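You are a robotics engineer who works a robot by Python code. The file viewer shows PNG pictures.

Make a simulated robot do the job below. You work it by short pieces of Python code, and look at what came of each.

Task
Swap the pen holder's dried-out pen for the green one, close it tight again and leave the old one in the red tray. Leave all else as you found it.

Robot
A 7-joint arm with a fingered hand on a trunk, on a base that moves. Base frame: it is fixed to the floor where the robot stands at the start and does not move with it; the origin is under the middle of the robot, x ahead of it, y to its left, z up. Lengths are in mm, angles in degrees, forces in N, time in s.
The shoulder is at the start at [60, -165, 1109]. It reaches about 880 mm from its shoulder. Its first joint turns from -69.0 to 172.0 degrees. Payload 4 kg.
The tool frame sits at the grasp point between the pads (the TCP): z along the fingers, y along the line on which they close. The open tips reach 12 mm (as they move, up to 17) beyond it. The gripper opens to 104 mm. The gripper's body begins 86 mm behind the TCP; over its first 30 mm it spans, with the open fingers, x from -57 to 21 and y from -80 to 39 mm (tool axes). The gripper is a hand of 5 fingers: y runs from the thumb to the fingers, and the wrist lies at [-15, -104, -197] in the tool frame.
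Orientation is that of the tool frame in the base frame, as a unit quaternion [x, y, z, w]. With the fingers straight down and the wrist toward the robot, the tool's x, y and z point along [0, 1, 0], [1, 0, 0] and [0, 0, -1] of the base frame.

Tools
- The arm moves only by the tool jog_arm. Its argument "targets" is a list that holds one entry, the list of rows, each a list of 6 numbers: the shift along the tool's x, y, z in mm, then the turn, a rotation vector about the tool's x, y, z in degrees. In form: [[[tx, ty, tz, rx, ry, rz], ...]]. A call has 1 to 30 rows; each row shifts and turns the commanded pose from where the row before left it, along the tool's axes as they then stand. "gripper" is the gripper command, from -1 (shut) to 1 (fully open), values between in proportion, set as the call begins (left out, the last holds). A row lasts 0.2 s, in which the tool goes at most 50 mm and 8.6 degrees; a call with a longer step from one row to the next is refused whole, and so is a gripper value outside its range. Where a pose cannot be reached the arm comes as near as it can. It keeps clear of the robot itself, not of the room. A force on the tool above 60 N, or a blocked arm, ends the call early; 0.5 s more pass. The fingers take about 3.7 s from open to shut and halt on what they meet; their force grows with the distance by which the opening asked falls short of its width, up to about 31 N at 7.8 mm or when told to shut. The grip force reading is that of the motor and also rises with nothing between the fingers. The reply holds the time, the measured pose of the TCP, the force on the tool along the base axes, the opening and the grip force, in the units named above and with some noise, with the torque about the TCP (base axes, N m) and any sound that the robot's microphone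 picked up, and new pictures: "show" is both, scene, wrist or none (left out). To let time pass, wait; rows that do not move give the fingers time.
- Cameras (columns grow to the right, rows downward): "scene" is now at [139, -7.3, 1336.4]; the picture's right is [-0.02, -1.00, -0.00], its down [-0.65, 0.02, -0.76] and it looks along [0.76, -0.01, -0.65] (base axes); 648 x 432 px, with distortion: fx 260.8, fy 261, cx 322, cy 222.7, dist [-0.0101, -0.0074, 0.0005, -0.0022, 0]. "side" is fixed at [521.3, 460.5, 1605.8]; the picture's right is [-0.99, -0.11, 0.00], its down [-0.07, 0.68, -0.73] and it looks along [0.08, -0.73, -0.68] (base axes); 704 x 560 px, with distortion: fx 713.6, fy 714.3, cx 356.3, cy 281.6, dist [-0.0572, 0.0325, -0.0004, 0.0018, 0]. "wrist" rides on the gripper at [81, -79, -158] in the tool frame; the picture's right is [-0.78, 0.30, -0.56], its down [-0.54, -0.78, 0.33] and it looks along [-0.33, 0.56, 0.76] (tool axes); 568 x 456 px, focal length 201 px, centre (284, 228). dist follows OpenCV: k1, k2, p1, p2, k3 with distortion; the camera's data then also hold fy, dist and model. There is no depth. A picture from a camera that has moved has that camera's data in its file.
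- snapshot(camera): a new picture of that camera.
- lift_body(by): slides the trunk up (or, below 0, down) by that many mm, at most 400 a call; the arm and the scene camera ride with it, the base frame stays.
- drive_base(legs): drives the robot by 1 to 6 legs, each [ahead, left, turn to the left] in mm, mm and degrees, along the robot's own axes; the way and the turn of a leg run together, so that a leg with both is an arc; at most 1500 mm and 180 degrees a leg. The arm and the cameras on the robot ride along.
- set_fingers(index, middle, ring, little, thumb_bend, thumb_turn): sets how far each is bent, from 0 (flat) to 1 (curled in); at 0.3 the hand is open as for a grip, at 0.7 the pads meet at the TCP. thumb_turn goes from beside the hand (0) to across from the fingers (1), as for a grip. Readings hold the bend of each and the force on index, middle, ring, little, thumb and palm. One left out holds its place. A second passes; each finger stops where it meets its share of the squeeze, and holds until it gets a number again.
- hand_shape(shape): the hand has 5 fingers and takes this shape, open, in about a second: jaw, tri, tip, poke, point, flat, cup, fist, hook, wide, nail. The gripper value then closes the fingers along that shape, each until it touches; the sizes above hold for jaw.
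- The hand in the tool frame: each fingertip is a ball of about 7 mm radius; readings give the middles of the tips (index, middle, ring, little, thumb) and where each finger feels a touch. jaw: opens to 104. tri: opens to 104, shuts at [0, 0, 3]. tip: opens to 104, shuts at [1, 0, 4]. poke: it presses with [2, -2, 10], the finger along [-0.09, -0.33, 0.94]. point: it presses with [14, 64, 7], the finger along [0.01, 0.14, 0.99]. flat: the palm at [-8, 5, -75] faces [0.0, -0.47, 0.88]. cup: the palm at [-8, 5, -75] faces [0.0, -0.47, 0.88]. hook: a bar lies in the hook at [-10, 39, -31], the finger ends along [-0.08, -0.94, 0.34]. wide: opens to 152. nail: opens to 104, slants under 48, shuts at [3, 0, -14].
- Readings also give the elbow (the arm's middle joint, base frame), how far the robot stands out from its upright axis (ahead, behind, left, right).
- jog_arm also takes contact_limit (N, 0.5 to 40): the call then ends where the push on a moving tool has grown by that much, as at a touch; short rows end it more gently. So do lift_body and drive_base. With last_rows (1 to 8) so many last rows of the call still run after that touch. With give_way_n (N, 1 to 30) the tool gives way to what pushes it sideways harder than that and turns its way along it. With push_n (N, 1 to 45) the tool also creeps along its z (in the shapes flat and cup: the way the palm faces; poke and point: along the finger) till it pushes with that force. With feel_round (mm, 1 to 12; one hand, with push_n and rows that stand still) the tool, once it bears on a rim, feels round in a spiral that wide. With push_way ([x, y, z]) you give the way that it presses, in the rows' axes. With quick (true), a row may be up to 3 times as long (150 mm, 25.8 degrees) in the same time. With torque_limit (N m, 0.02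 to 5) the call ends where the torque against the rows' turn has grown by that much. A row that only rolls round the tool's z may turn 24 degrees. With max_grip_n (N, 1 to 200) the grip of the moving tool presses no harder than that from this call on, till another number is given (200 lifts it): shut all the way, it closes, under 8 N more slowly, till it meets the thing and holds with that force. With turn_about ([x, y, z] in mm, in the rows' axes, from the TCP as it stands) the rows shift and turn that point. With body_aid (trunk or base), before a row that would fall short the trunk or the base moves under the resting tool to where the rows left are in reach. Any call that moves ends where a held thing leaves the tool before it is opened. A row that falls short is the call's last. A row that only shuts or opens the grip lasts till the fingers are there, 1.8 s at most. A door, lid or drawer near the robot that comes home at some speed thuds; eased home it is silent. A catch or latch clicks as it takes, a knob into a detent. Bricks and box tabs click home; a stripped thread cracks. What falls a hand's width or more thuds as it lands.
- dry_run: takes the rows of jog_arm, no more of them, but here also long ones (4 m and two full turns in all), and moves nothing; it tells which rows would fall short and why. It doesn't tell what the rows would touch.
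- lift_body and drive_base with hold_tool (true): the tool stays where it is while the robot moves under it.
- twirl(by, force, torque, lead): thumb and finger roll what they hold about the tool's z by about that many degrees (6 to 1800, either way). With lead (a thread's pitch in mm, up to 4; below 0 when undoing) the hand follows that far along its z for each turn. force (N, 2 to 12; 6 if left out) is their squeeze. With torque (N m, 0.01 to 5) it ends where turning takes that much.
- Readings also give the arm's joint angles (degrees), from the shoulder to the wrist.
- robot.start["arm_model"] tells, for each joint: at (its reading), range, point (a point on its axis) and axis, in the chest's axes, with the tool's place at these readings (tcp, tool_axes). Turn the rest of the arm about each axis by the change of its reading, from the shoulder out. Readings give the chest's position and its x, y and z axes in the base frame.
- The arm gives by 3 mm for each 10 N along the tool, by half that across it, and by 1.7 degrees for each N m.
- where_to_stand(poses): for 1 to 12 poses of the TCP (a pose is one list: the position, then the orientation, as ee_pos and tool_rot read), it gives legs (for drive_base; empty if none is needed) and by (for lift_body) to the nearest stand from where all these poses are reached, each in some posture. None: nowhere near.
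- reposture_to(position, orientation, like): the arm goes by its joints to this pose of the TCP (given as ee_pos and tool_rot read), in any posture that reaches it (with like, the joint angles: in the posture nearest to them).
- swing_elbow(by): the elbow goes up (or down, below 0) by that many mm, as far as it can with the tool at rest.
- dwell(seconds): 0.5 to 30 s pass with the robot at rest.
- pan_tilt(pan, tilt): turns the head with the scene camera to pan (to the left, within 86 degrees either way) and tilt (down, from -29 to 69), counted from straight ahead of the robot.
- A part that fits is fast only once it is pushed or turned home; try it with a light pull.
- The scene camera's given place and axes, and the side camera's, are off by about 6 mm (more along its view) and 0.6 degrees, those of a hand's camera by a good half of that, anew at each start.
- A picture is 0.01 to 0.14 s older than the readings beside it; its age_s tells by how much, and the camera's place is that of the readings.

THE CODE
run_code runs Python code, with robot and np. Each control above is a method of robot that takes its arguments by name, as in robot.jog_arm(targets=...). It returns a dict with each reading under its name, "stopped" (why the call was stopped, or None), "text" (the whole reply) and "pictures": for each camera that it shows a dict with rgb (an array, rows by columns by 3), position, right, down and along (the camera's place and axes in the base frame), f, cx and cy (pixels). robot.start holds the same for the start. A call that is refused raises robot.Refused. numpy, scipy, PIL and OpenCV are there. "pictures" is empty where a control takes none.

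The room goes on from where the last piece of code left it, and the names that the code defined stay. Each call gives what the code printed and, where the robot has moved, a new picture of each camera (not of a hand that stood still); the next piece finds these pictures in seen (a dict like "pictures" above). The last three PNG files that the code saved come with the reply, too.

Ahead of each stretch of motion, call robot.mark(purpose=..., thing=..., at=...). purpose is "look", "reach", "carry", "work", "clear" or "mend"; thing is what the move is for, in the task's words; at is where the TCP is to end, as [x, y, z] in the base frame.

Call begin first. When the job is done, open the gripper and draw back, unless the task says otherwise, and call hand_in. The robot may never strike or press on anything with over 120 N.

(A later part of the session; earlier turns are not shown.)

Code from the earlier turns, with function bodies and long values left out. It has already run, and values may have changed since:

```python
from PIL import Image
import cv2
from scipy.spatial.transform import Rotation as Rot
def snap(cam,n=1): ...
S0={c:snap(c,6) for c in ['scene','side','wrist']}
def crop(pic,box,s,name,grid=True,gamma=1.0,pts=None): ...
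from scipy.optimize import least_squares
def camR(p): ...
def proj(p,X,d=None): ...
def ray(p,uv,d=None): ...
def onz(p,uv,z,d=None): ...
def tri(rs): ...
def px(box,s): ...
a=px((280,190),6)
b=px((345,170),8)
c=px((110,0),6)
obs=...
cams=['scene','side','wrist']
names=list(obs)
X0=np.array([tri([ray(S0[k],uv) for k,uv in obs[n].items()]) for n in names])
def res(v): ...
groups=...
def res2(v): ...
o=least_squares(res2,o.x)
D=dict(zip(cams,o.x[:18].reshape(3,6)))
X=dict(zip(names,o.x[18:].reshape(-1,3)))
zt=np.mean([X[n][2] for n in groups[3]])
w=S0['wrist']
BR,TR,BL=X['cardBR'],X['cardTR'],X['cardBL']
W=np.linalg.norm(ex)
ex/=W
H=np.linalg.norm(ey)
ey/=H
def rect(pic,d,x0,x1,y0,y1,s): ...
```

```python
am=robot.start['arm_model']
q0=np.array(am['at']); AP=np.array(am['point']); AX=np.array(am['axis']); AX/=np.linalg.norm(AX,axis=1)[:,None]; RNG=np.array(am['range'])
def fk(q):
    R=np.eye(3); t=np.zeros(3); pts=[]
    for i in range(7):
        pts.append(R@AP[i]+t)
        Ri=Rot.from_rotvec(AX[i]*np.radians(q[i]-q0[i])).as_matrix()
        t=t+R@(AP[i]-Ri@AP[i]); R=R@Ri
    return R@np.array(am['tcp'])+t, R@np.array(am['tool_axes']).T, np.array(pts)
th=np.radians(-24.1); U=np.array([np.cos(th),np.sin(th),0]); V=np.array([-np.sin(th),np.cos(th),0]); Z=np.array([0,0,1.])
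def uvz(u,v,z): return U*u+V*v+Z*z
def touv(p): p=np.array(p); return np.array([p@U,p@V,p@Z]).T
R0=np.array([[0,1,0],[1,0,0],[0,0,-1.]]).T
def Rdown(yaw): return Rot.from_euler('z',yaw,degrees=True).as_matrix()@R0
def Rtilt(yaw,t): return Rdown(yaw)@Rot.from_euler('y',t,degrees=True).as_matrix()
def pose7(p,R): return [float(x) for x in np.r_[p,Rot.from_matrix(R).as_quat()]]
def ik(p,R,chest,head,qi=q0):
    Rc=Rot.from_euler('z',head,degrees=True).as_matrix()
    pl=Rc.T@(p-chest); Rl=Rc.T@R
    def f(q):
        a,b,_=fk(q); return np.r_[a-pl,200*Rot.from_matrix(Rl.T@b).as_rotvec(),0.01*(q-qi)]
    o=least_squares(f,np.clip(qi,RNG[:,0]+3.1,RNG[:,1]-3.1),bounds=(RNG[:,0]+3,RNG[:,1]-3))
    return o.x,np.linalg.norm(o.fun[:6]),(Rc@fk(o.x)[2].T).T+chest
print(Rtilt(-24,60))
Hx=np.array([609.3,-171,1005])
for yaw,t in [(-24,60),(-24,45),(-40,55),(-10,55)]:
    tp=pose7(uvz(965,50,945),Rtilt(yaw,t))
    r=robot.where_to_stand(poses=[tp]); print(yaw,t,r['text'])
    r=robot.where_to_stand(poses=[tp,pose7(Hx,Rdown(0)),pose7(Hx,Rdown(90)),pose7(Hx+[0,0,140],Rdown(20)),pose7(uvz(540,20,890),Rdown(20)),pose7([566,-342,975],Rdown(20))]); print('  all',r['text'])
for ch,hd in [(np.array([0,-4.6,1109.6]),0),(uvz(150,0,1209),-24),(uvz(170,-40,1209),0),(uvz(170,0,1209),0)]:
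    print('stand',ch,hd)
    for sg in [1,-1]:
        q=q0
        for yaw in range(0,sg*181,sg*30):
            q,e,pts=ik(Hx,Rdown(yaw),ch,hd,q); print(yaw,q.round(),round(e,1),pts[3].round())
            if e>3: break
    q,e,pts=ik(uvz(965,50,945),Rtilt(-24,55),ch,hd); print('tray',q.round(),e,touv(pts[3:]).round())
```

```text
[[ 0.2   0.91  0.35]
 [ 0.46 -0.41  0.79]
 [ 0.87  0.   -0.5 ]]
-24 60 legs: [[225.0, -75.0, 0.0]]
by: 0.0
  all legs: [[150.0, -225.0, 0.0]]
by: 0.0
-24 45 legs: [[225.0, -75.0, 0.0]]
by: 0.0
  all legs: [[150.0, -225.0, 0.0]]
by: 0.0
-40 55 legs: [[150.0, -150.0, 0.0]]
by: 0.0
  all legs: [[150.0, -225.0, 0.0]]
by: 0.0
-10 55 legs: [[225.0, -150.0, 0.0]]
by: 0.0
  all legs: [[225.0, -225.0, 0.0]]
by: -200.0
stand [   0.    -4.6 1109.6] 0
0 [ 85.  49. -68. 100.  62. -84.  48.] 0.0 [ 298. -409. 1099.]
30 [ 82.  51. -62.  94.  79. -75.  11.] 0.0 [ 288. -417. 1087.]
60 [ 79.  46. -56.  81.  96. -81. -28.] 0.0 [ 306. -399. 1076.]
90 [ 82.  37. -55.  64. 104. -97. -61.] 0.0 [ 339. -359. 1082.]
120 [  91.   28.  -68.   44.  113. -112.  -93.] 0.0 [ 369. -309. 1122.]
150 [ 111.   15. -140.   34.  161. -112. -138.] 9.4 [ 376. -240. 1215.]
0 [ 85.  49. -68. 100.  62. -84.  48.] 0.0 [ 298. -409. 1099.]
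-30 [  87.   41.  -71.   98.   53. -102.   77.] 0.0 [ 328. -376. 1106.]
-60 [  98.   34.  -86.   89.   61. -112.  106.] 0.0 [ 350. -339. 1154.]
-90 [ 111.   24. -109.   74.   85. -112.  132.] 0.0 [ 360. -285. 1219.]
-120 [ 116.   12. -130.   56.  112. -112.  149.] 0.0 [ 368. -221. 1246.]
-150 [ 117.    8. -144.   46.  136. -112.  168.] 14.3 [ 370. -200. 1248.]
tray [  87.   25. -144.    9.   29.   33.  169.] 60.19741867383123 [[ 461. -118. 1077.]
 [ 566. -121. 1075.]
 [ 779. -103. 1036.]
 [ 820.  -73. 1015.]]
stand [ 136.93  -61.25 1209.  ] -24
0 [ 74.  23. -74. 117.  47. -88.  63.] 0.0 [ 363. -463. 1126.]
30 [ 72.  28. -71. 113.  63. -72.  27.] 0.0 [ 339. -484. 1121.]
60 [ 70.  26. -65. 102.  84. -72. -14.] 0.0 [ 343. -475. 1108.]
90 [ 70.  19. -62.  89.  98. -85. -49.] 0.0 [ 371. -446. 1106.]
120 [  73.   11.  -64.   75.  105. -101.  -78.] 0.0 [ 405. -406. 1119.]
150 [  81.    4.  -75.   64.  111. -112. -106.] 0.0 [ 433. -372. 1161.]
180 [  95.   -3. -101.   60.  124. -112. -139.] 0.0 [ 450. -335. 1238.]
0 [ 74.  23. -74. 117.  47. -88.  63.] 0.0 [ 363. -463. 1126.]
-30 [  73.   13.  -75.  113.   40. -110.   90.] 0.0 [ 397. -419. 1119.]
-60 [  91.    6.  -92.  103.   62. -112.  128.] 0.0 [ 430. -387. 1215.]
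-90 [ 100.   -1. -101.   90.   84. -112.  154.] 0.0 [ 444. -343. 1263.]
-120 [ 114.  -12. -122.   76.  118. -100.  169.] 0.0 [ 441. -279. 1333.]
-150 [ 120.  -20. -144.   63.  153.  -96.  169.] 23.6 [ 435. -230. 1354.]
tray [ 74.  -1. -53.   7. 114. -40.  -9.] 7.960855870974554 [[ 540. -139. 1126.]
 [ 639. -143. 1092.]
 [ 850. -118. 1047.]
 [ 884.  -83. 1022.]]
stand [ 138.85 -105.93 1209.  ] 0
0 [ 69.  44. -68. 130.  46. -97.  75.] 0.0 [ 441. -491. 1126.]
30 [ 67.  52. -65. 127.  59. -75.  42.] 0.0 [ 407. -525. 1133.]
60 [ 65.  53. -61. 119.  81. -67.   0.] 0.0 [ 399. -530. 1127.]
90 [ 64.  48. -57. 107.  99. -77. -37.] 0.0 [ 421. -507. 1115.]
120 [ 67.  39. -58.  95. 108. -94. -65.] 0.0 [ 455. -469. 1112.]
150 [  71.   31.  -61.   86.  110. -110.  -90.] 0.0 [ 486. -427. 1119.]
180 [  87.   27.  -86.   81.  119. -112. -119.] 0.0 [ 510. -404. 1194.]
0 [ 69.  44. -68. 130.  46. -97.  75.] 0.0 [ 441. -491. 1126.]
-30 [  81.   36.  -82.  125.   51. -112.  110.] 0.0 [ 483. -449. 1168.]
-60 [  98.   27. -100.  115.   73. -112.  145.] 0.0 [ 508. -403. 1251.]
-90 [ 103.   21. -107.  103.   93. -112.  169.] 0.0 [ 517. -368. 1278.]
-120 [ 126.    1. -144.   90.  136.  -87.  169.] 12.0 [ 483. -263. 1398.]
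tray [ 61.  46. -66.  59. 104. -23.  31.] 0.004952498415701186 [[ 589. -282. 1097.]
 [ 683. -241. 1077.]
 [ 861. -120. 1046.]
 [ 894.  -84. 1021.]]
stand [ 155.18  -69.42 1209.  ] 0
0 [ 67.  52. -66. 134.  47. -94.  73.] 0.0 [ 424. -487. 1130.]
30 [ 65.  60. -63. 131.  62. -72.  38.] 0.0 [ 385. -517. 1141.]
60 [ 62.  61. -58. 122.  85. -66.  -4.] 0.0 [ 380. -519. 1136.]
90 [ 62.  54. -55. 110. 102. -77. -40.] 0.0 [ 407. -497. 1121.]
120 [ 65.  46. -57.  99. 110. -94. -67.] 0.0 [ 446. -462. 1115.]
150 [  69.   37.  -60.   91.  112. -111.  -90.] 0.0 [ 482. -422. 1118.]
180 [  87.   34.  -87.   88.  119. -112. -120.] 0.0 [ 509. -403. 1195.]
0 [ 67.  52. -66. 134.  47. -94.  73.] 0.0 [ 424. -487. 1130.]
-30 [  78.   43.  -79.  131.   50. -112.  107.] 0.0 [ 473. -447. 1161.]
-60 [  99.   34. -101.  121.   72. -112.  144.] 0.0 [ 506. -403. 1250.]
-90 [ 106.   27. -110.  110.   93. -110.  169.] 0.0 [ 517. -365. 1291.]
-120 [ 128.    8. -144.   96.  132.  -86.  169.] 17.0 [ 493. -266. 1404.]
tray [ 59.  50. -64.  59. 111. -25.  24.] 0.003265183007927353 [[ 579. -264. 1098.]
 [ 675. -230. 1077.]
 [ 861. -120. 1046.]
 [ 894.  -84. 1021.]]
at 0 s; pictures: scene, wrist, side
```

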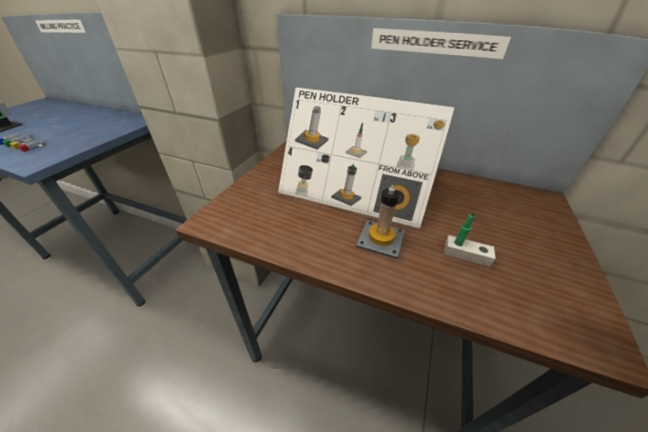

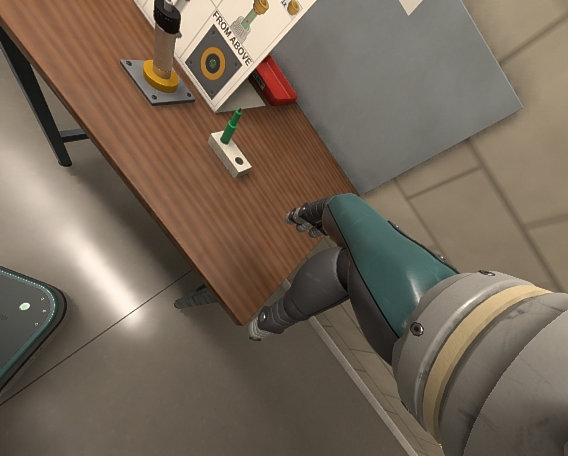

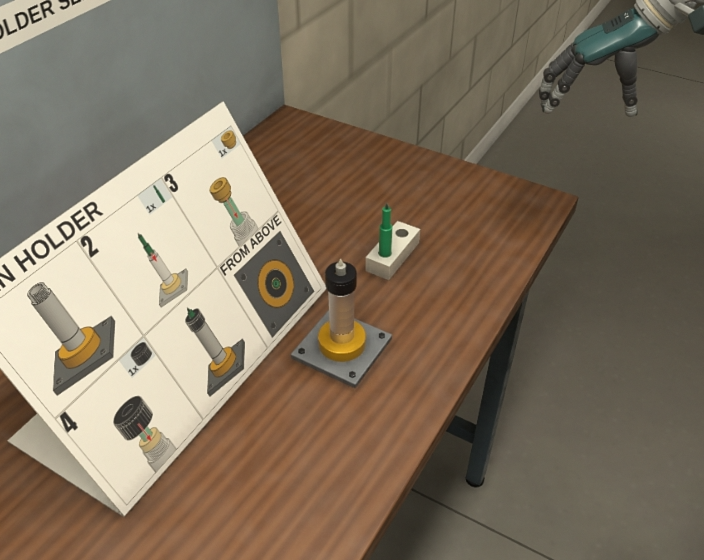

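```python
print('leg foot',onz(S0['wrist'],(180,303),0,D['wrist']),'left leg',onz(S0['wrist'],(65,163),0,D['wrist']))
for z in (150,250): print([onz(S0['wrist'],uv,z,D['wrist']).round() for uv in [(0,266),(50,283),(66,302),(55,330),(0,393)]])
for i in range(3):
    p=robot.snapshot(camera='wrist')['pictures']['wrist']; print(p['position'],p['along'])
for ch,hd in [(np.array([120,-140,1209.]),0),(np.array([110,-170,1209.]),0),(np.array([100,-170,1209.]),-10),(np.array([120,-140,1290.]),0),(np.array([120,-140,1110.]),0)]:
    print('stand',ch,hd,touv(ch))
    for n,p,R in [('hold',Hx,Rdown(25)),('hold up',Hx+[0,0,130],Rdown(25)),('green',np.array([566,-342,975]),Rdown(25)),('green up',np.array([566,-342,1120]),Rdown(25)),('park',uvz(535,10,890),Rdown(25)),('park2',uvz(560,-50,890),Rdown(25)),('tray',uvz(970,50,940),Rtilt(-24,55))]:
        q,e,pts=ik(p,R,ch,hd); print('  ',n,q.round(),round(e,1),touv(pts[3]).round())
```

```text
leg foot [ 326.37 -539.92    0.  ] left leg [687.95 280.53   0.  ]
[array([200.,  53., 150.]), array([206., -89., 150.]), array([ 169., -169.,  150.]), array([  83., -203.,  150.]), array([ -96., -204.,  150.])]
[array([201.,  12., 250.]), array([ 206., -117.,  250.]), array([ 172., -190.,  250.]), array([  94., -221.,  250.]), array([ -68., -221.,  250.])]
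[ 209.1 -401.2 1246.7] [ 0.56 -0.33 -0.76]
[ 209.1 -401.2 1246.7] [ 0.56 -0.33 -0.76]
[ 209.1 -401.2 1246.7] [ 0.56 -0.33 -0.76]
stand [ 120. -140. 1209.] 0 [ 166.71  -78.8  1209.  ]
   hold [ 70.  44. -68. 123.  54. -79.  50.] 0.0 [ 601. -307. 1129.]
   hold up [ 91.  43. -68. 119.  73. -86.  49.] 0.0 [ 615. -294. 1222.]
   green [ 57.  79. -62. 130.  65. -57.  30.] 0.0 [ 491. -472. 1173.]
   green up [ 78.  75. -55. 127.  86. -77.  27.] 0.0 [ 513. -456. 1202.]
   park [ 39.  56. -65. 141.  29. -75.  54.] 1.0 [ 521. -394. 1055.]
   park2 [ 35.  71. -62. 141.  35. -60.  49.] 2.4 [ 490. -457. 1114.]
   tray [ 63.  40. -67.  53. 101. -23.  33.] 0.0 [ 596. -285. 1093.]
stand [ 110. -170. 1209.] 0 [ 169.83 -110.27 1209.  ]
   hold [ 71.  39. -70. 120.  52. -81.  51.] 0.0 [ 613. -305. 1128.]
   hold up [ 92.  38. -69. 116.  71. -86.  51.] 0.0 [ 625. -293. 1226.]
   green [ 58.  72. -62. 130.  61. -62.  34.] 0.0 [ 518. -480. 1155.]
   green up [ 81.  70. -58. 127.  83. -79.  32.] 0.0 [ 541. -463. 1200.]
   park [ 42.  49. -68. 139.  27. -79.  55.] 0.0 [ 540. -390. 1039.]
   park2 [ 38.  64. -63. 140.  32. -67.  51.] 0.0 [ 512. -459. 1085.]
   tray [ 64.  36. -67.  52.  94. -22.  39.] 0.0 [ 603. -297. 1090.]
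stand [ 100. -170. 1209.] -10 [ 160.7  -114.35 1209.  ]
   hold [ 74.  26. -74. 111.  53. -78.  47.] 0.0 [ 585. -308. 1131.]
   hold up [ 94.  25. -72. 107.  72. -82.  47.] 0.0 [ 595. -301. 1236.]
   green [ 64.  56. -66. 122.  61. -66.  30.] 0.0 [ 506. -473. 1126.]
   green up [ 86.  54. -64. 119.  81. -78.  30.] 0.0 [ 530. -461. 1203.]
   park [ 47.  38. -72. 132.  30. -79.  49.] 0.0 [ 509. -391. 1024.]
   park2 [ 45.  50. -67. 134.  36. -70.  43.] 0.0 [ 483. -457. 1051.]
   tray [ 68.  16. -65.  32. 105. -27.  20.] 0.0 [ 579. -253. 1095.]
stand [ 120. -140. 1290.] 0 [ 166.71  -78.8  1290.  ]
   hold [ 57.  44. -68. 121.  42. -74.  48.] 0.0 [ 579. -313. 1156.]
   hold up [ 78.  44. -68. 123.  61. -82.  50.] 0.0 [ 609. -302. 1244.]
   green [ 45.  76. -64. 126.  52. -49.  33.] 0.0 [ 490. -467. 1226.]
   green up [ 66.  79. -58. 130.  75. -66.  28.] 0.0 [ 496. -469. 1267.]
   park [ 26.  53. -65. 132.  16. -65.  51.] 0.0 [ 487. -399. 1099.]
   park2 [ 22.  66. -61. 133.  21. -53.  49.] 0.0 [ 472. -451. 1152.]
   tray [ 56.  31. -58.  39. 116. -22.   7.] 0.0 [ 585. -246. 1131.]
stand [ 120. -140. 1110.] 0 [ 166.71  -78.8  1110.  ]
   hold [ 86.  44. -68. 121.  69. -84.  50.] 0.0 [ 614. -297. 1101.]
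   hold up [105.  40. -68. 110.  85. -90.  46.] 0.0 [ 609. -281. 1190.]
   green [ 71.  78. -57. 129.  80. -71.  27.] 0.0 [ 502. -465. 1093.]
   green up [ 95.  68. -55. 118.  95. -91.  26.] 0.0 [ 540. -427. 1135.]
   park [ 61.  55. -62. 141.  56. -84.  54.] 22.0 [ 568. -369. 1017.]
   park2 [ 56.  73. -58. 141.  64. -70.  42.] 23.0 [ 513. -450. 1055.]
   tray [ 70.  43. -64.  61.  88. -32.  49.] 0.0 [ 602. -302. 1030.]
at 0 s; pictures: none, as the robot has not moved
```

```python
LOG=[]
def show(r,keys=('stopped','time','ee_pos','contact_force','torque','grip_width','grip_force','finger forces')):
    print({k:(r[k].tolist() if hasattr(r[k],'tolist') else r[k]) for k in keys if k in r})
robot.mark(purpose='reach',thing="pen holder's cap",at=[377,-664,1229])
r=robot.lift_body(by=140); show(r)
r=robot.drive_base(legs=[[90,-180,0]]); print(r['text'])
r=robot.hand_shape(shape='tip'); print(r['text']); last=r
```

```text
{'stopped': None, 'time': 2.3, 'ee_pos': [285.9, -486.3, 1228.8], 'contact_force': [-0.1, -0.3, -0.2], 'torque': [0.0, -0.01, -0.03], 'grip_width': 103.6, 'grip_force': 0.0, 'finger forces': [0.0, 0.0, 0.0, 0.0, 0.0, 0.0]}
time: 4.9
ee_pos: [373.3, -664.0, 1228.9]
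tool_rot: [0.709, 0.705, 0.001, 0.0]
contact_force: [1.6, 0.0, 0.1]
torque: [-0.02, 0.0, 0.02]
grip_width: 103.6
grip_force: 0.1
shape: jaw
bend: [0.3, 0.3, 0.3, 0.3, 0.3, 0.97]
finger forces: [0.0, 0.0, 0.1, 0.0, 0.1, 0.0]
fingertips: [[6.2, 58.7, 3.1], [-10.8, 58.8, 4.6], [-28.6, 58.8, 0.2], [-42.8, 57.3, -18.9], [0.2, -59.0, 2.5]]
joint angles: [71.0, 126.8, -49.5, 114.0, 114.7, -70.7, -5.5]
elbow: [-30.9, -624.4, 1326.1]
trunk travel left (down, up): [-745.0, 165.0]
robot x, y, heading: [90.6, -180.7, -0.0]
stands out: [363.0, 240.0, 240.0, 547.0]
chest position: [87.2, -182.7, 1249.4]
chest axes: [[1.0, -0.0043, 0.0001], [0.0043, 1.0, 0.0039], [-0.0002, -0.0039, 1.0]]
head pan, tilt: [-1.2, 40.4]
time: 5.8
ee_pos: [373.1, -664.5, 1228.8]
tool_rot: [0.709, 0.705, 0.001, 0.0]
contact_force: [-0.9, 0.5, -0.5]
torque: [0.01, 0.01, 0.0]
grip_width: 102.2
grip_force: 0.0
shape: tip
bend: [0.31, 0.9, 0.92, 0.93, 0.3, 0.97]
finger forces: [0.0, 0.0, 0.0, 0.0, 0.0, 0.0]
fingertips: [[0.6, 56.9, 3.4], [-9.3, -4.4, -42.7], [-24.6, -8.1, -51.4], [-36.4, -9.3, -55.9], [0.2, -59.0, 2.5]]
joint angles: [71.0, 126.8, -49.5, 114.0, 114.7, -70.7, -5.5]
elbow: [-29.6, -627.4, 1327.5]
trunk travel left (down, up): [-745.0, 165.0]
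robot x, y, heading: [90.6, -180.9, -0.0]
stands out: [353.0, 240.0, 240.0, 547.0]
chest position: [87.2, -183.0, 1249.4]
chest axes: [[1.0, -0.0043, 0.0002], [0.0043, 1.0, 0.004], [-0.0002, -0.004, 1.0]]
head pan, tilt: [-1.2, 40.4]
at 6 s; pictures: scene, wrist, side
```

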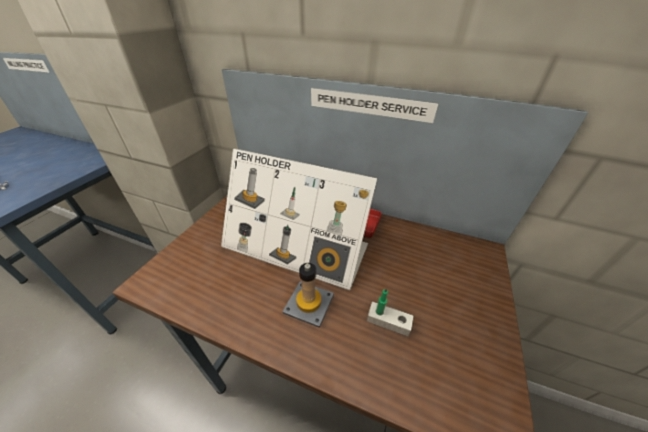

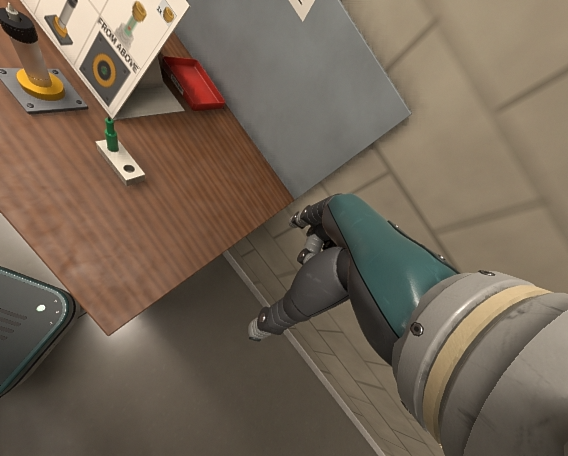

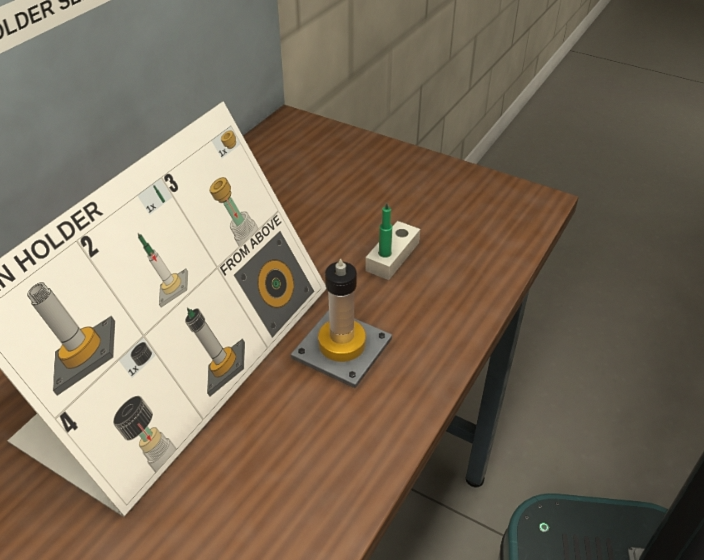

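```python
from scipy.spatial.transform import Slerp
S1={c:snap(c,5) for c in ['scene','wrist']}; S1['r']=last
def cur(): return np.array(last['ee_pos'],float),Rot.from_quat(last['tool_rot']).as_matrix()
def rows_from(poses,p,R):
    rows=[]
    for p2,R2 in poses:
        rows.append([float(x) for x in np.r_[R.T@(p2-p),np.degrees(Rot.from_matrix(R.T@R2).as_rotvec())]]); p,R=p2,R2
    return rows
def plan(wps,step=35,rstep=7,blend=25,start=None):
    p,R=start if start else cur()
    Ps=[p]+[np.array(w[0],float) for w in wps]; Rs=[R]
    for w in wps: Rs.append(Rs[-1] if w[1] is None else w[1])
    L=[max(np.linalg.norm(Ps[i+1]-Ps[i]),np.degrees(Rot.from_matrix(Rs[i].T@Rs[i+1]).magnitude())*step/rstep,1e-3) for i in range(len(wps))]
    s=np.r_[0,np.cumsum(L)]; sl=Slerp(s,Rot.from_matrix(Rs)); Ps=np.array(Ps); T=s[-1]
    n=1
    while True:
        w=np.minimum(1,np.minimum(np.arange(1,n+1),np.arange(n,0,-1))/2.6)
        if w.sum()*step>=T: break
        n+=1
    ts=np.minimum(np.cumsum(w)/w.sum()*T,T); poses=[]
    for t in ts:
        h=min(blend,t,T-t); tt=np.linspace(t-h,t+h,11)
        poses.append((np.array([np.interp(tt,s,Ps[:,k]).mean() for k in range(3)]),sl(t).as_matrix()))
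    return rows_from(poses,p,R)
def jog(rows,quiet=False,**kw):
    global last
    last=robot.jog_arm(targets=[rows],**kw); LOG.append({k:v for k,v in last.items() if k!='pictures'})
    if not quiet: rep()
    return last
STD=set(robot.start.keys())
def rep():
    show(last); p,R=cur()
    print('   ypr',Rot.from_matrix(R@R0.T).as_euler('zyx',degrees=True),'tips',np.array(last['fingertips'])[[0,4]].tolist(),{k:v for k,v in last.items() if k not in STD})
def go(wps,step=35,blend=25,**kw): return jog(plan(wps,step,blend=blend),**kw)
def G(w): return float(np.clip(w/52-1,-1,1))
YAW=25; RW=Rdown(YAW)
print(robot.dry_run(targets=[plan([([609,-171,1070],RW)])])['text'])
robot.mark(purpose='reach',thing="pen holder's cap",at=[609,-171,1009])
go([([527,-342,1125],Rdown(16))],gripper=G(70))
S2={c:snap(c,5) for c in ['scene','wrist','side']}; S2['r']=last
go([([609,-171,1070],RW)],gripper=G(56))
S3={c:snap(c,5) for c in ['scene','wrist','side']}; S3['r']=last
print(last['text'])
```

```text
every row is in reach
fingertips at the last pose, as now bent (base frame): [[661.0, -145.0, 1067.0], [609.0, -179.0, 1113.0], [612.0, -195.0, 1121.0], [617.0, -207.0, 1127.0], [556.0, -194.0, 1068.0]]
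{'stopped': None, 'time': 9.6, 'ee_pos': [527.4, -339.9, 1125.3], 'contact_force': [-0.2, -0.9, -0.1], 'torque': [0.02, -0.01, 0.0], 'grip_width': 69.0, 'grip_force': 0.1, 'finger forces': [0.1, 0.0, 0.1, 0.0, 0.1, 0.1]}
   ypr [16.1   0.27  0.21] tips [[0.4, 42.5, 3.6], [-0.3, -42.7, 3.3]] {"joints allow a turn about the tool's z of": [120.0, -220.0]}
{'stopped': None, 'time': 11.7, 'ee_pos': [609.8, -171.3, 1070.4], 'contact_force': [-0.1, 0.5, 0.3], 'torque': [0.01, 0.0, 0.01], 'grip_width': 56.9, 'grip_force': 0.1, 'finger forces': [0.1, 0.1, 0.0, 0.1, 0.0, 0.0]}
   ypr [25.   -0.46 -0.56] tips [[1.2, 35.7, 3.9], [-0.1, -36.1, 2.9]] {"joints allow a turn about the tool's z of": [130.0, -200.0]}
time: 11.7
ee_pos: [609.8, -171.3, 1070.4]
tool_rot: [0.537, 0.843, -0.002, 0.006]
contact_force: [-0.1, 0.5, 0.3]
torque: [0.01, 0.0, 0.01]
grip_width: 56.9
grip_force: 0.1
shape: tip
bend: [0.48, 0.93, 0.95, 0.96, 0.49, 1.0]
finger forces: [0.1, 0.1, 0.0, 0.1, 0.0, 0.0]
fingertips: [[1.2, 35.7, 3.9], [-9.8, -4.3, -46.4], [-24.4, -7.1, -55.2], [-35.7, -7.6, -62.4], [-0.1, -36.1, 2.9]]
joint angles: [64.4, 29.5, -56.4, 114.8, 48.5, -91.2, 43.0]
elbow: [425.5, -497.0, 1128.4]
joints allow a turn about the tool's z of: [130.0, -200.0]
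trunk travel left (down, up): [-745.0, 165.0]
robot x, y, heading: [90.6, -180.9, -0.0]
stands out: [573.0, 240.0, 240.0, 395.0]
chest position: [92.8, -181.9, 1250.9]
chest axes: [[1.0, -0.0044, -0.0027], [0.0044, 1.0, 0.0019], [0.0027, -0.0019, 1.0]]
head pan, tilt: [-1.2, 40.4]
at 12 s; pictures: scene, wrist, side
```

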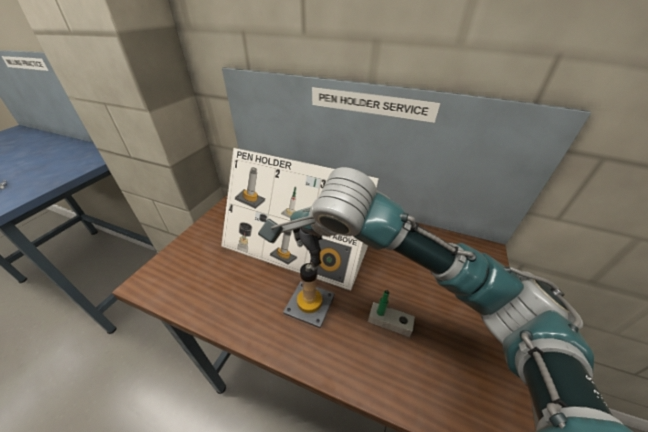

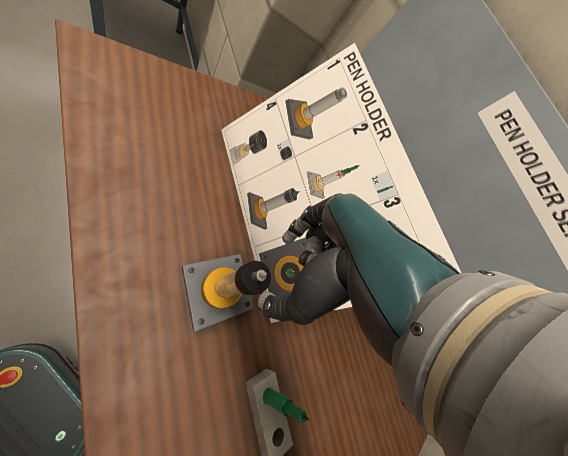

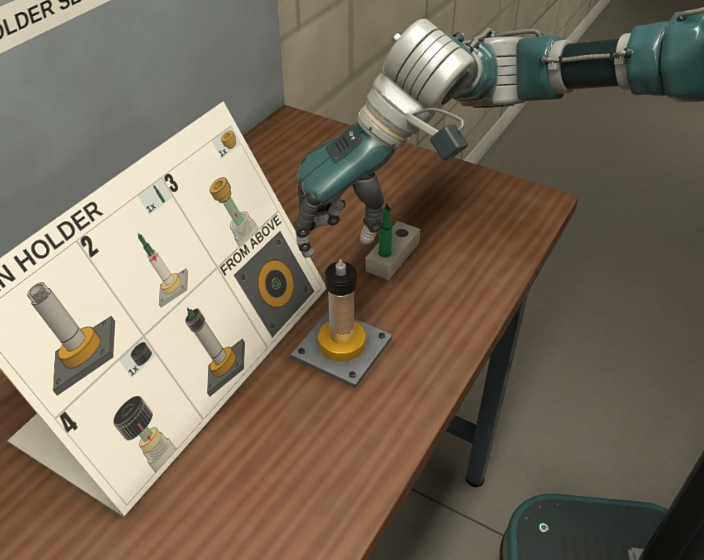

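```python
XA=np.array([X[n] for n in names])
def tipsW(r):
    R=Rot.from_quat(r['tool_rot']).as_matrix(); return np.array(r['fingertips'])@R.T+np.array(r['ee_pos'])
crop(S3['wrist'],(170,215,320,345),8,'a.png',gamma=0.7,pts=proj(S3['wrist'],np.r_[XA,tipsW(last)[[0,4]]],D['wrist']))
crop(S3['side'],(280,190,410,310),8,'b.png',gamma=0.7,pts=proj(S3['side'],np.r_[XA,tipsW(last)[[0,4]]],D['side']))
print(proj(S2['wrist'],XA))
u=proj(S2['wrist'],XA[:17]); bx=(int(u[:,0].min())-10,int(u[:,1].min())-10,int(u[:,0].max())+10,int(u[:,1].max())+10); print(bx)
crop(S2['wrist'],bx,6,'c.png',gamma=0.7,pts=proj(S2['wrist'],XA,D['wrist']))
print(S3['wrist']['position'],S3['wrist']['right'].tolist())
```

```text
[[193.31 179.64]
 [150.89 183.68]
 [165.13 221.54]
 [206.65 212.77]
 [196.08 175.51]
 [142.43 180.23]
 [160.59 229.05]
 [212.84 216.89]
 [240.47 299.94]
 [215.64 265.98]
 [235.82 317.62]
 [254.21 306.21]
 [234.29 258.38]
 [211.49 268.88]
 [230.59 317.13]
 [250.17 264.18]
 [197.55 151.42]
 [230.82 229.97]
 [364.67 155.64]
 [165.19  71.07]
 [174.02 584.35]
 [381.55 318.98]]
(132, 141, 264, 327)
[ 505.3 -127.8 1227.7] [0.5936, -0.5721, 0.566]
at 12 s; pictures: a.png, b.png, c.png
```

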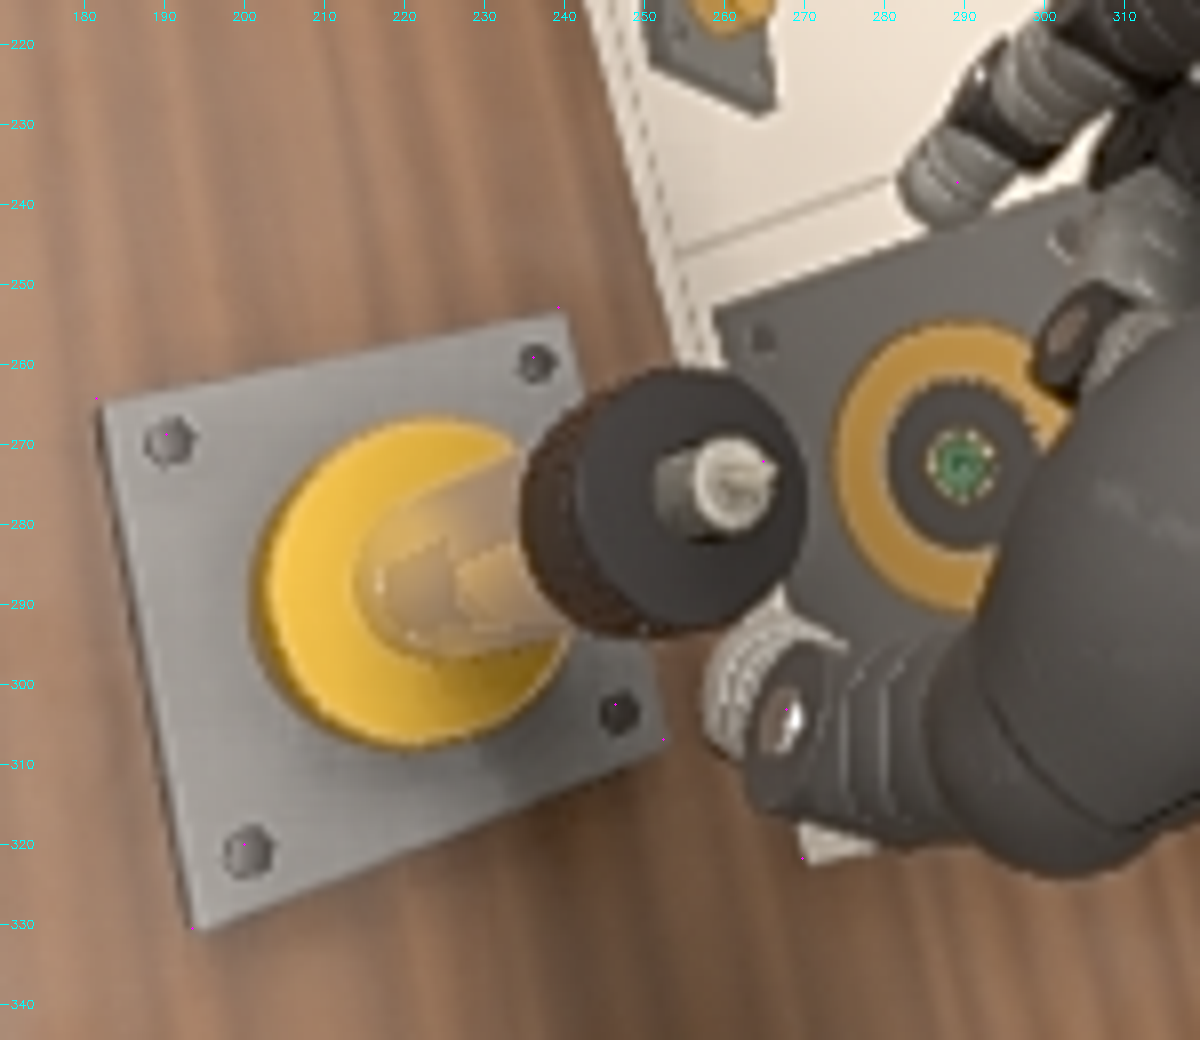

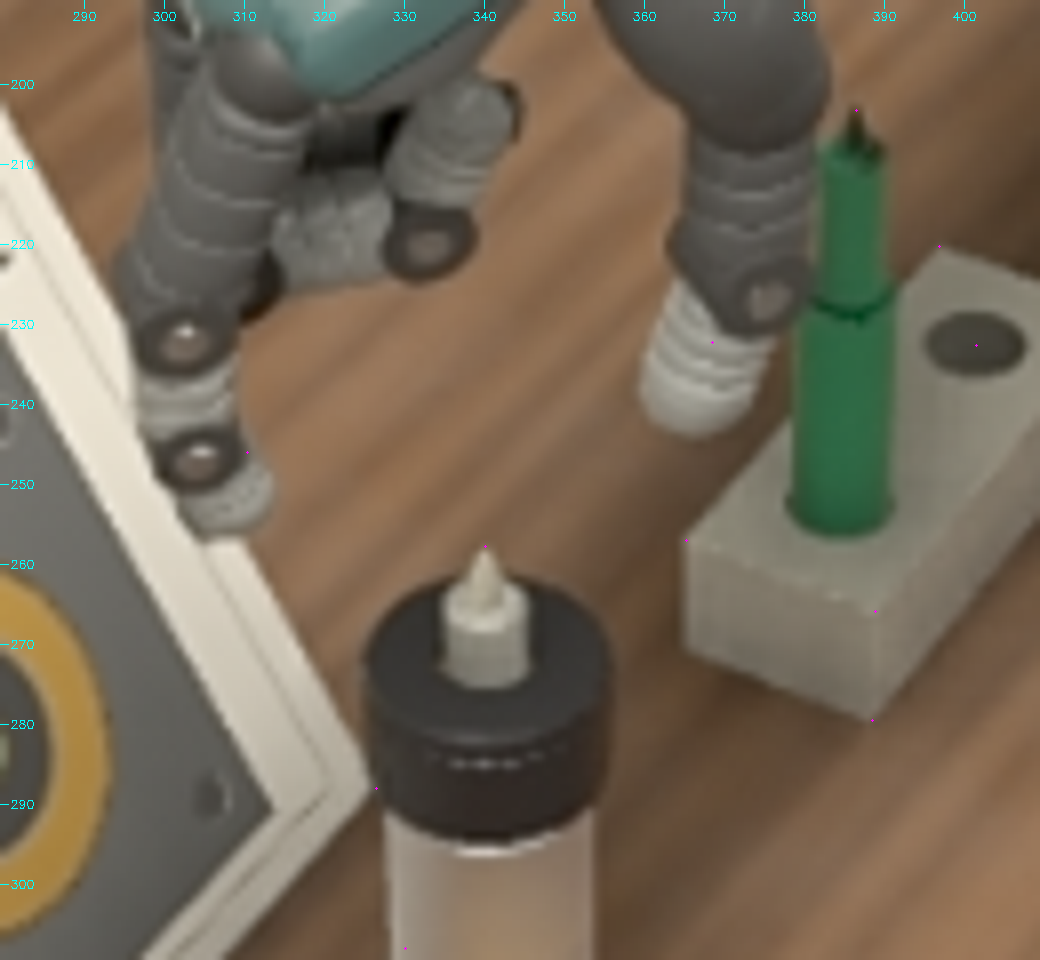

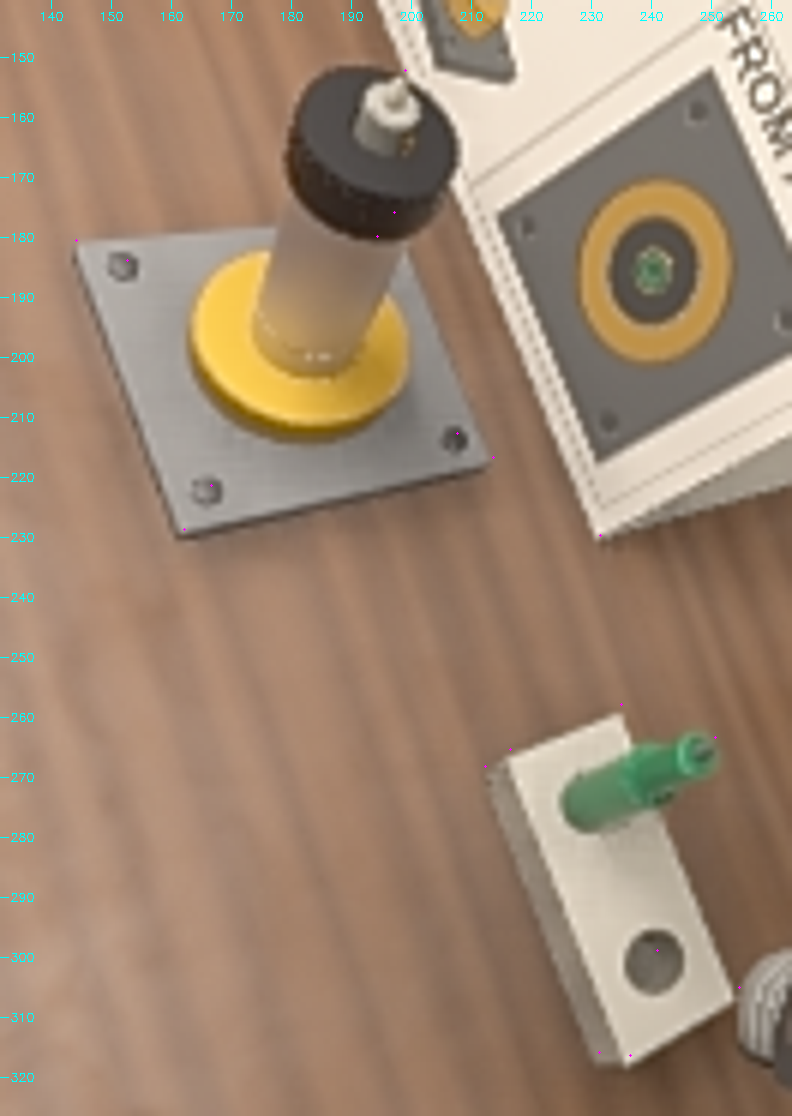

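```python
views={'scene':(S0['scene'],'scene'),'side':(S0['side'],'side'),'wrist':(S0['wrist'],'wrist'),'w2':(S2['wrist'],'wrist'),'w3':(S3['wrist'],'wrist')}
a3=px((170,215),8); b3=px((280,190),8); c2=px((132,141),6)
for n,uv in dict(boltFL=a3(535,363),boltNL=a3(169,441),boltNR=a3(247,852),boltFR=a3(618,713),plFL=a3(564,311),plNL=a3(101,405),plNR=a3(197,936),plFR=a3(671,750),otip=a3(779,473),cardBR=a3(808,866)).items(): obs[n]['w3']=uv
for n,uv in dict(boltNL=c2(123,267),boltNR=c2(207,491),boltFR=c2(454,439),plNL=c2(72,242),plNR=c2(180,536),plFR=c2(491,462),otip=c2(402,73),cardBR=c2(598,542),hole=c2(654,961),bNL=c2(506,760),bFL=c2(620,713),bNR=c2(626,1067),bFR=c2(735,998),gtip=c2(713,749)).items(): obs[n]['w2']=uv
known=[('side',tipsW(S3['r'])[0],b3(226,487)),('side',tipsW(S3['r'])[4],b3(696,381)),('w3',tipsW(S3['r'])[0],a3(948,175))]
def BA():
    global D,X,DV
    vn=list(views); nv=len(vn)
    def res(v):
        Dc=v[:18].reshape(3,6); Dv=v[18:18+6*nv].reshape(nv,6); Xs=v[18+6*nv:].reshape(-1,3); r=[]
        dd={k:Dc[cams.index(views[k][1])]+Dv[i] for i,k in enumerate(vn)}
        for k in vn:
            ii=[i for i,n in enumerate(names) if k in obs[n]]
            sg=np.array([1.5 if names[i].startswith('tab') else 0.7 if names[i][:4] in('card','otip','gtip') else 0.25 if names[i][:4] in('bolt','hole') else 0.4 for i in ii])
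            r+=list(((proj(views[k][0],Xs[ii],dd[k])-np.array([obs[names[i]][k] for i in ii]))/sg[:,None]).ravel())
        for k,Pw,uv in known: r+=list((proj(views[k][0],Pw,dd[k])[0]-uv)/0.5)
        for j,s in enumerate([1,1,0.55]): r+=list(Dc[j]/(s*np.array([3.5,3.5,6,.35,.35,.35])))
        r+=list((Dv/np.array([.3,.3,.3,.06,.06,.06])).ravel())
        for g in groups:
            z=np.array([Xs[names.index(n),2] for n in g]); r+=list((z-z.mean())/(1.5 if 'tabNR' in g else 0.2))
        return np.array(r)
    o=least_squares(res,np.r_[np.zeros(18+6*nv),np.array([X[n] for n in names]).ravel()],loss='soft_l1',f_scale=2)
    D=dict(zip(cams,o.x[:18].reshape(3,6))); X=dict(zip(names,o.x[18+6*nv:].reshape(-1,3)))
    DV={k:D[views[k][1]]+o.x[18+6*i:24+6*i] for i,k in enumerate(vn)}
    print(o.cost,len(o.fun),DV)
    for k,Pw,uv in known: print(k,proj(views[k][0],Pw,DV[k])[0]-uv)
BA()
for n in names: print(n,X[n])
AXIS=np.mean([X[n] for n in groups[0]],axis=0)[:2]; print('axis',AXIS,np.mean([X[n] for n in groups[1]],axis=0))
def circ(c,z,r,n=36): t=np.linspace(0,2*np.pi,n,endpoint=False); return np.c_[c[0]+r*np.cos(t),c[1]+r*np.sin(t),np.full(n,z)]
zo=X['otip'][2]
M=np.r_[circ(AXIS,zo-22,18.2),circ(AXIS,zo-44,18.2),circ(AXIS,zo-10,6,16)]
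A=crop(S3['wrist'],(220,245,290,315),9,None,gamma=0.6,pts=proj(S3['wrist'],M,DV['w3']))
B=crop(S3['side'],(305,245,375,315),9,None,gamma=0.6,pts=proj(S3['side'],M,DV['side']))
C=crop(S2['wrist'],(160,135,230,205),9,None,gamma=0.6,pts=proj(S2['wrist'],M,DV['w2']))
Image.fromarray(np.hstack([A,B,C])).save('a.png')
```

```text
31.733885610141154 235 {'scene': array([ 5.08, -2.8 ,  4.11, -0.28,  0.57, -0.12]), 'side': array([-1.38, -1.32,  0.32, -0.46,  0.22, -0.04]), 'wrist': array([ 1.06,  0.93, -6.96,  0.03,  0.06,  0.11]), 'w2': array([ 1.22,  0.64, -6.74,  0.11,  0.13,  0.11]), 'w3': array([ 0.92,  1.07, -7.01, -0.02,  0.04,  0.1 ])}
side [0.24 0.23]
side [-0.33 -0.59]
w3 [-0.01  0.1 ]
boltFL [ 658.4  -153.69  891.37]
boltNL [ 587.43 -121.6   891.32]
boltNR [ 555.16 -192.65  891.41]
boltFR [ 626.13 -224.49  891.37]
plFL [ 672.21 -148.35  888.9 ]
plNL [ 582.09 -107.95  888.84]
plNR [ 541.03 -198.45  888.82]
plFR [ 631.18 -238.78  888.92]
hole [ 539.99 -391.64  908.91]
bNL [ 553.73 -313.88  908.94]
bNR [ 511.92 -404.86  908.91]
bFR [ 549.   -421.09  909.01]
bFL [ 590.12 -329.85  908.9 ]
bNLb [ 553.59 -314.02  881.37]
bNRb [ 512.53 -404.35  881.93]
gtip [ 562.32 -343.39  999.67]
otip [ 606.73 -173.75 1043.03]
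cardBR [ 642.47 -283.98  883.32]
cardTR [ 778.9  -344.19 1146.06]
cardBL [816.63  99.44 884.05]
tabNR [ 250.97 -550.55  882.47]
tabFR [ 797.5 -799.9  883.2]
axis [ 606.78 -173.11] [ 606.63 -173.38  888.87]
at 12 s; pictures: a.png
```

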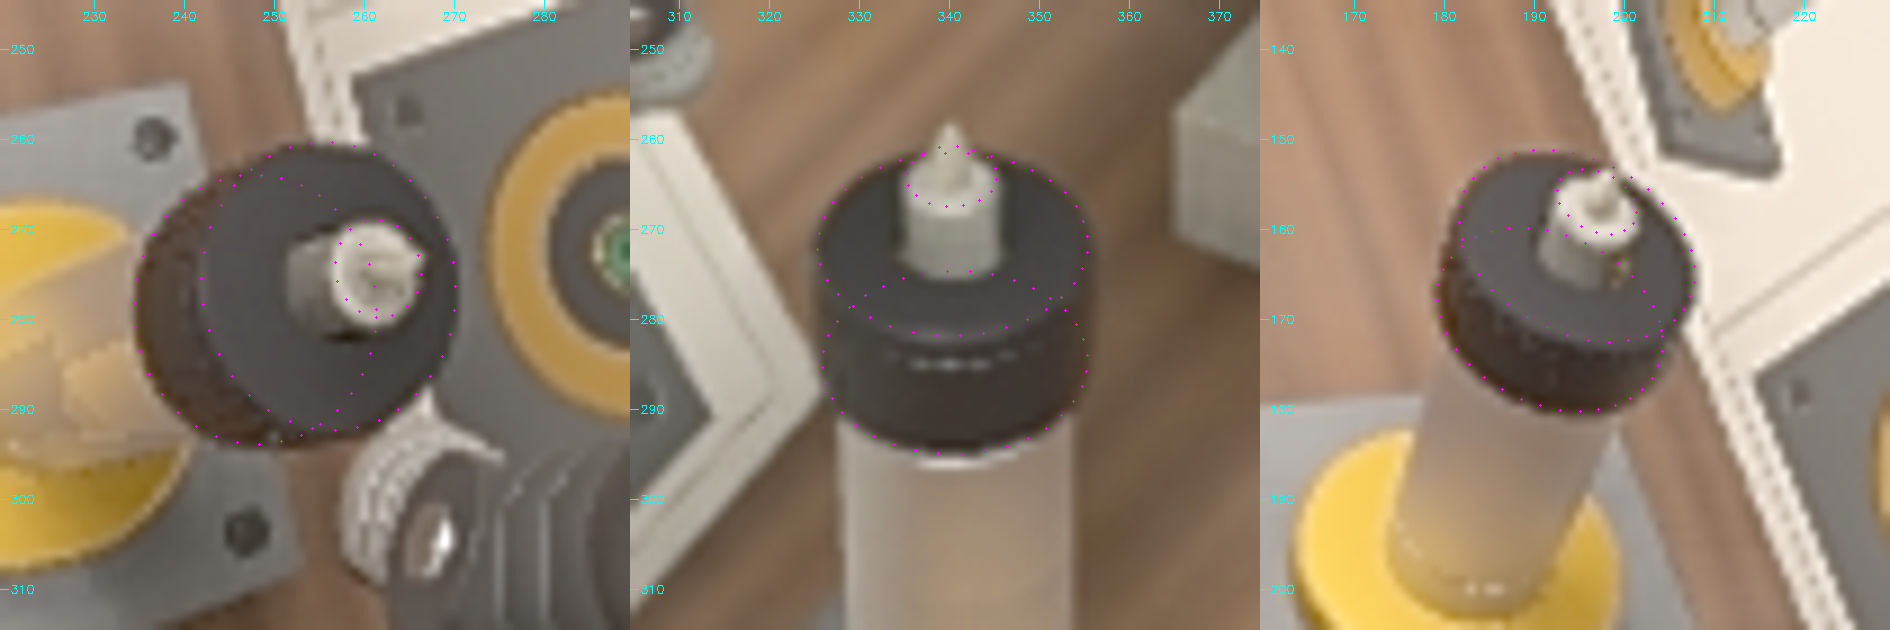

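```python
AXIS=np.array([606.7,-173.4])
def at(c,z,R=None,off=(0.5,0,0)):
    R=RW if R is None else R
    return np.r_[c[:2],z]-R@np.array(off)
go([(at(AXIS,1050),RW),(at(AXIS,1013.5),RW)],step=25,blend=10)
S4={c:snap(c,4) for c in ['wrist','side']}; S4['r']=last
def look(M=None,name='a.png',S=None,ctr=None,half=45,s=8,gamma=0.65,n=4):
    S=S or {c:snap(c,n) for c in ['wrist','side']}; S.setdefault('r',last)
    ctr=np.array(S['r']['ee_pos']) if ctr is None else ctr
    out=[]
    for c,d in (('wrist',D['wrist']),('side',DV['side'])):
        u=proj(S[c],ctr,d)[0].round().astype(int); bx=(int(u[0]-half),int(u[1]-half),int(u[0]+half),int(u[1]+half))
        pts=tipsW(S['r'])[[0,4]]
        if M is not None: pts=np.r_[pts,M]
        out.append(crop(S[c],bx,s,None,gamma=gamma,pts=proj(S[c],pts,d))); print(c,bx)
    Image.fromarray(np.hstack(out)).save(name); return S
_=look(np.r_[circ(AXIS,1021,18.4),circ(AXIS,999,18.4)],S=S4)
```

```text
{'stopped': None, 'time': 12.9, 'ee_pos': [608.4, -174.2, 1012.6], 'contact_force': [0.4, 0.4, -0.3], 'torque': [0.03, -0.02, -0.01], 'grip_width': 56.9, 'grip_force': 0.1, 'finger forces': [0.1, 0.0, 0.0, 0.0, 0.0, 0.0]}
   ypr [25.16  0.1   0.06] tips [[1.2, 35.7, 3.9], [-0.1, -36.1, 2.9]] {"joints allow a turn about the tool's z of": [130.0, -210.0]}
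wrist (237, 218, 327, 308)
side (294, 231, 384, 321)
at 13 s; pictures: scene, wrist, side, a.png
```

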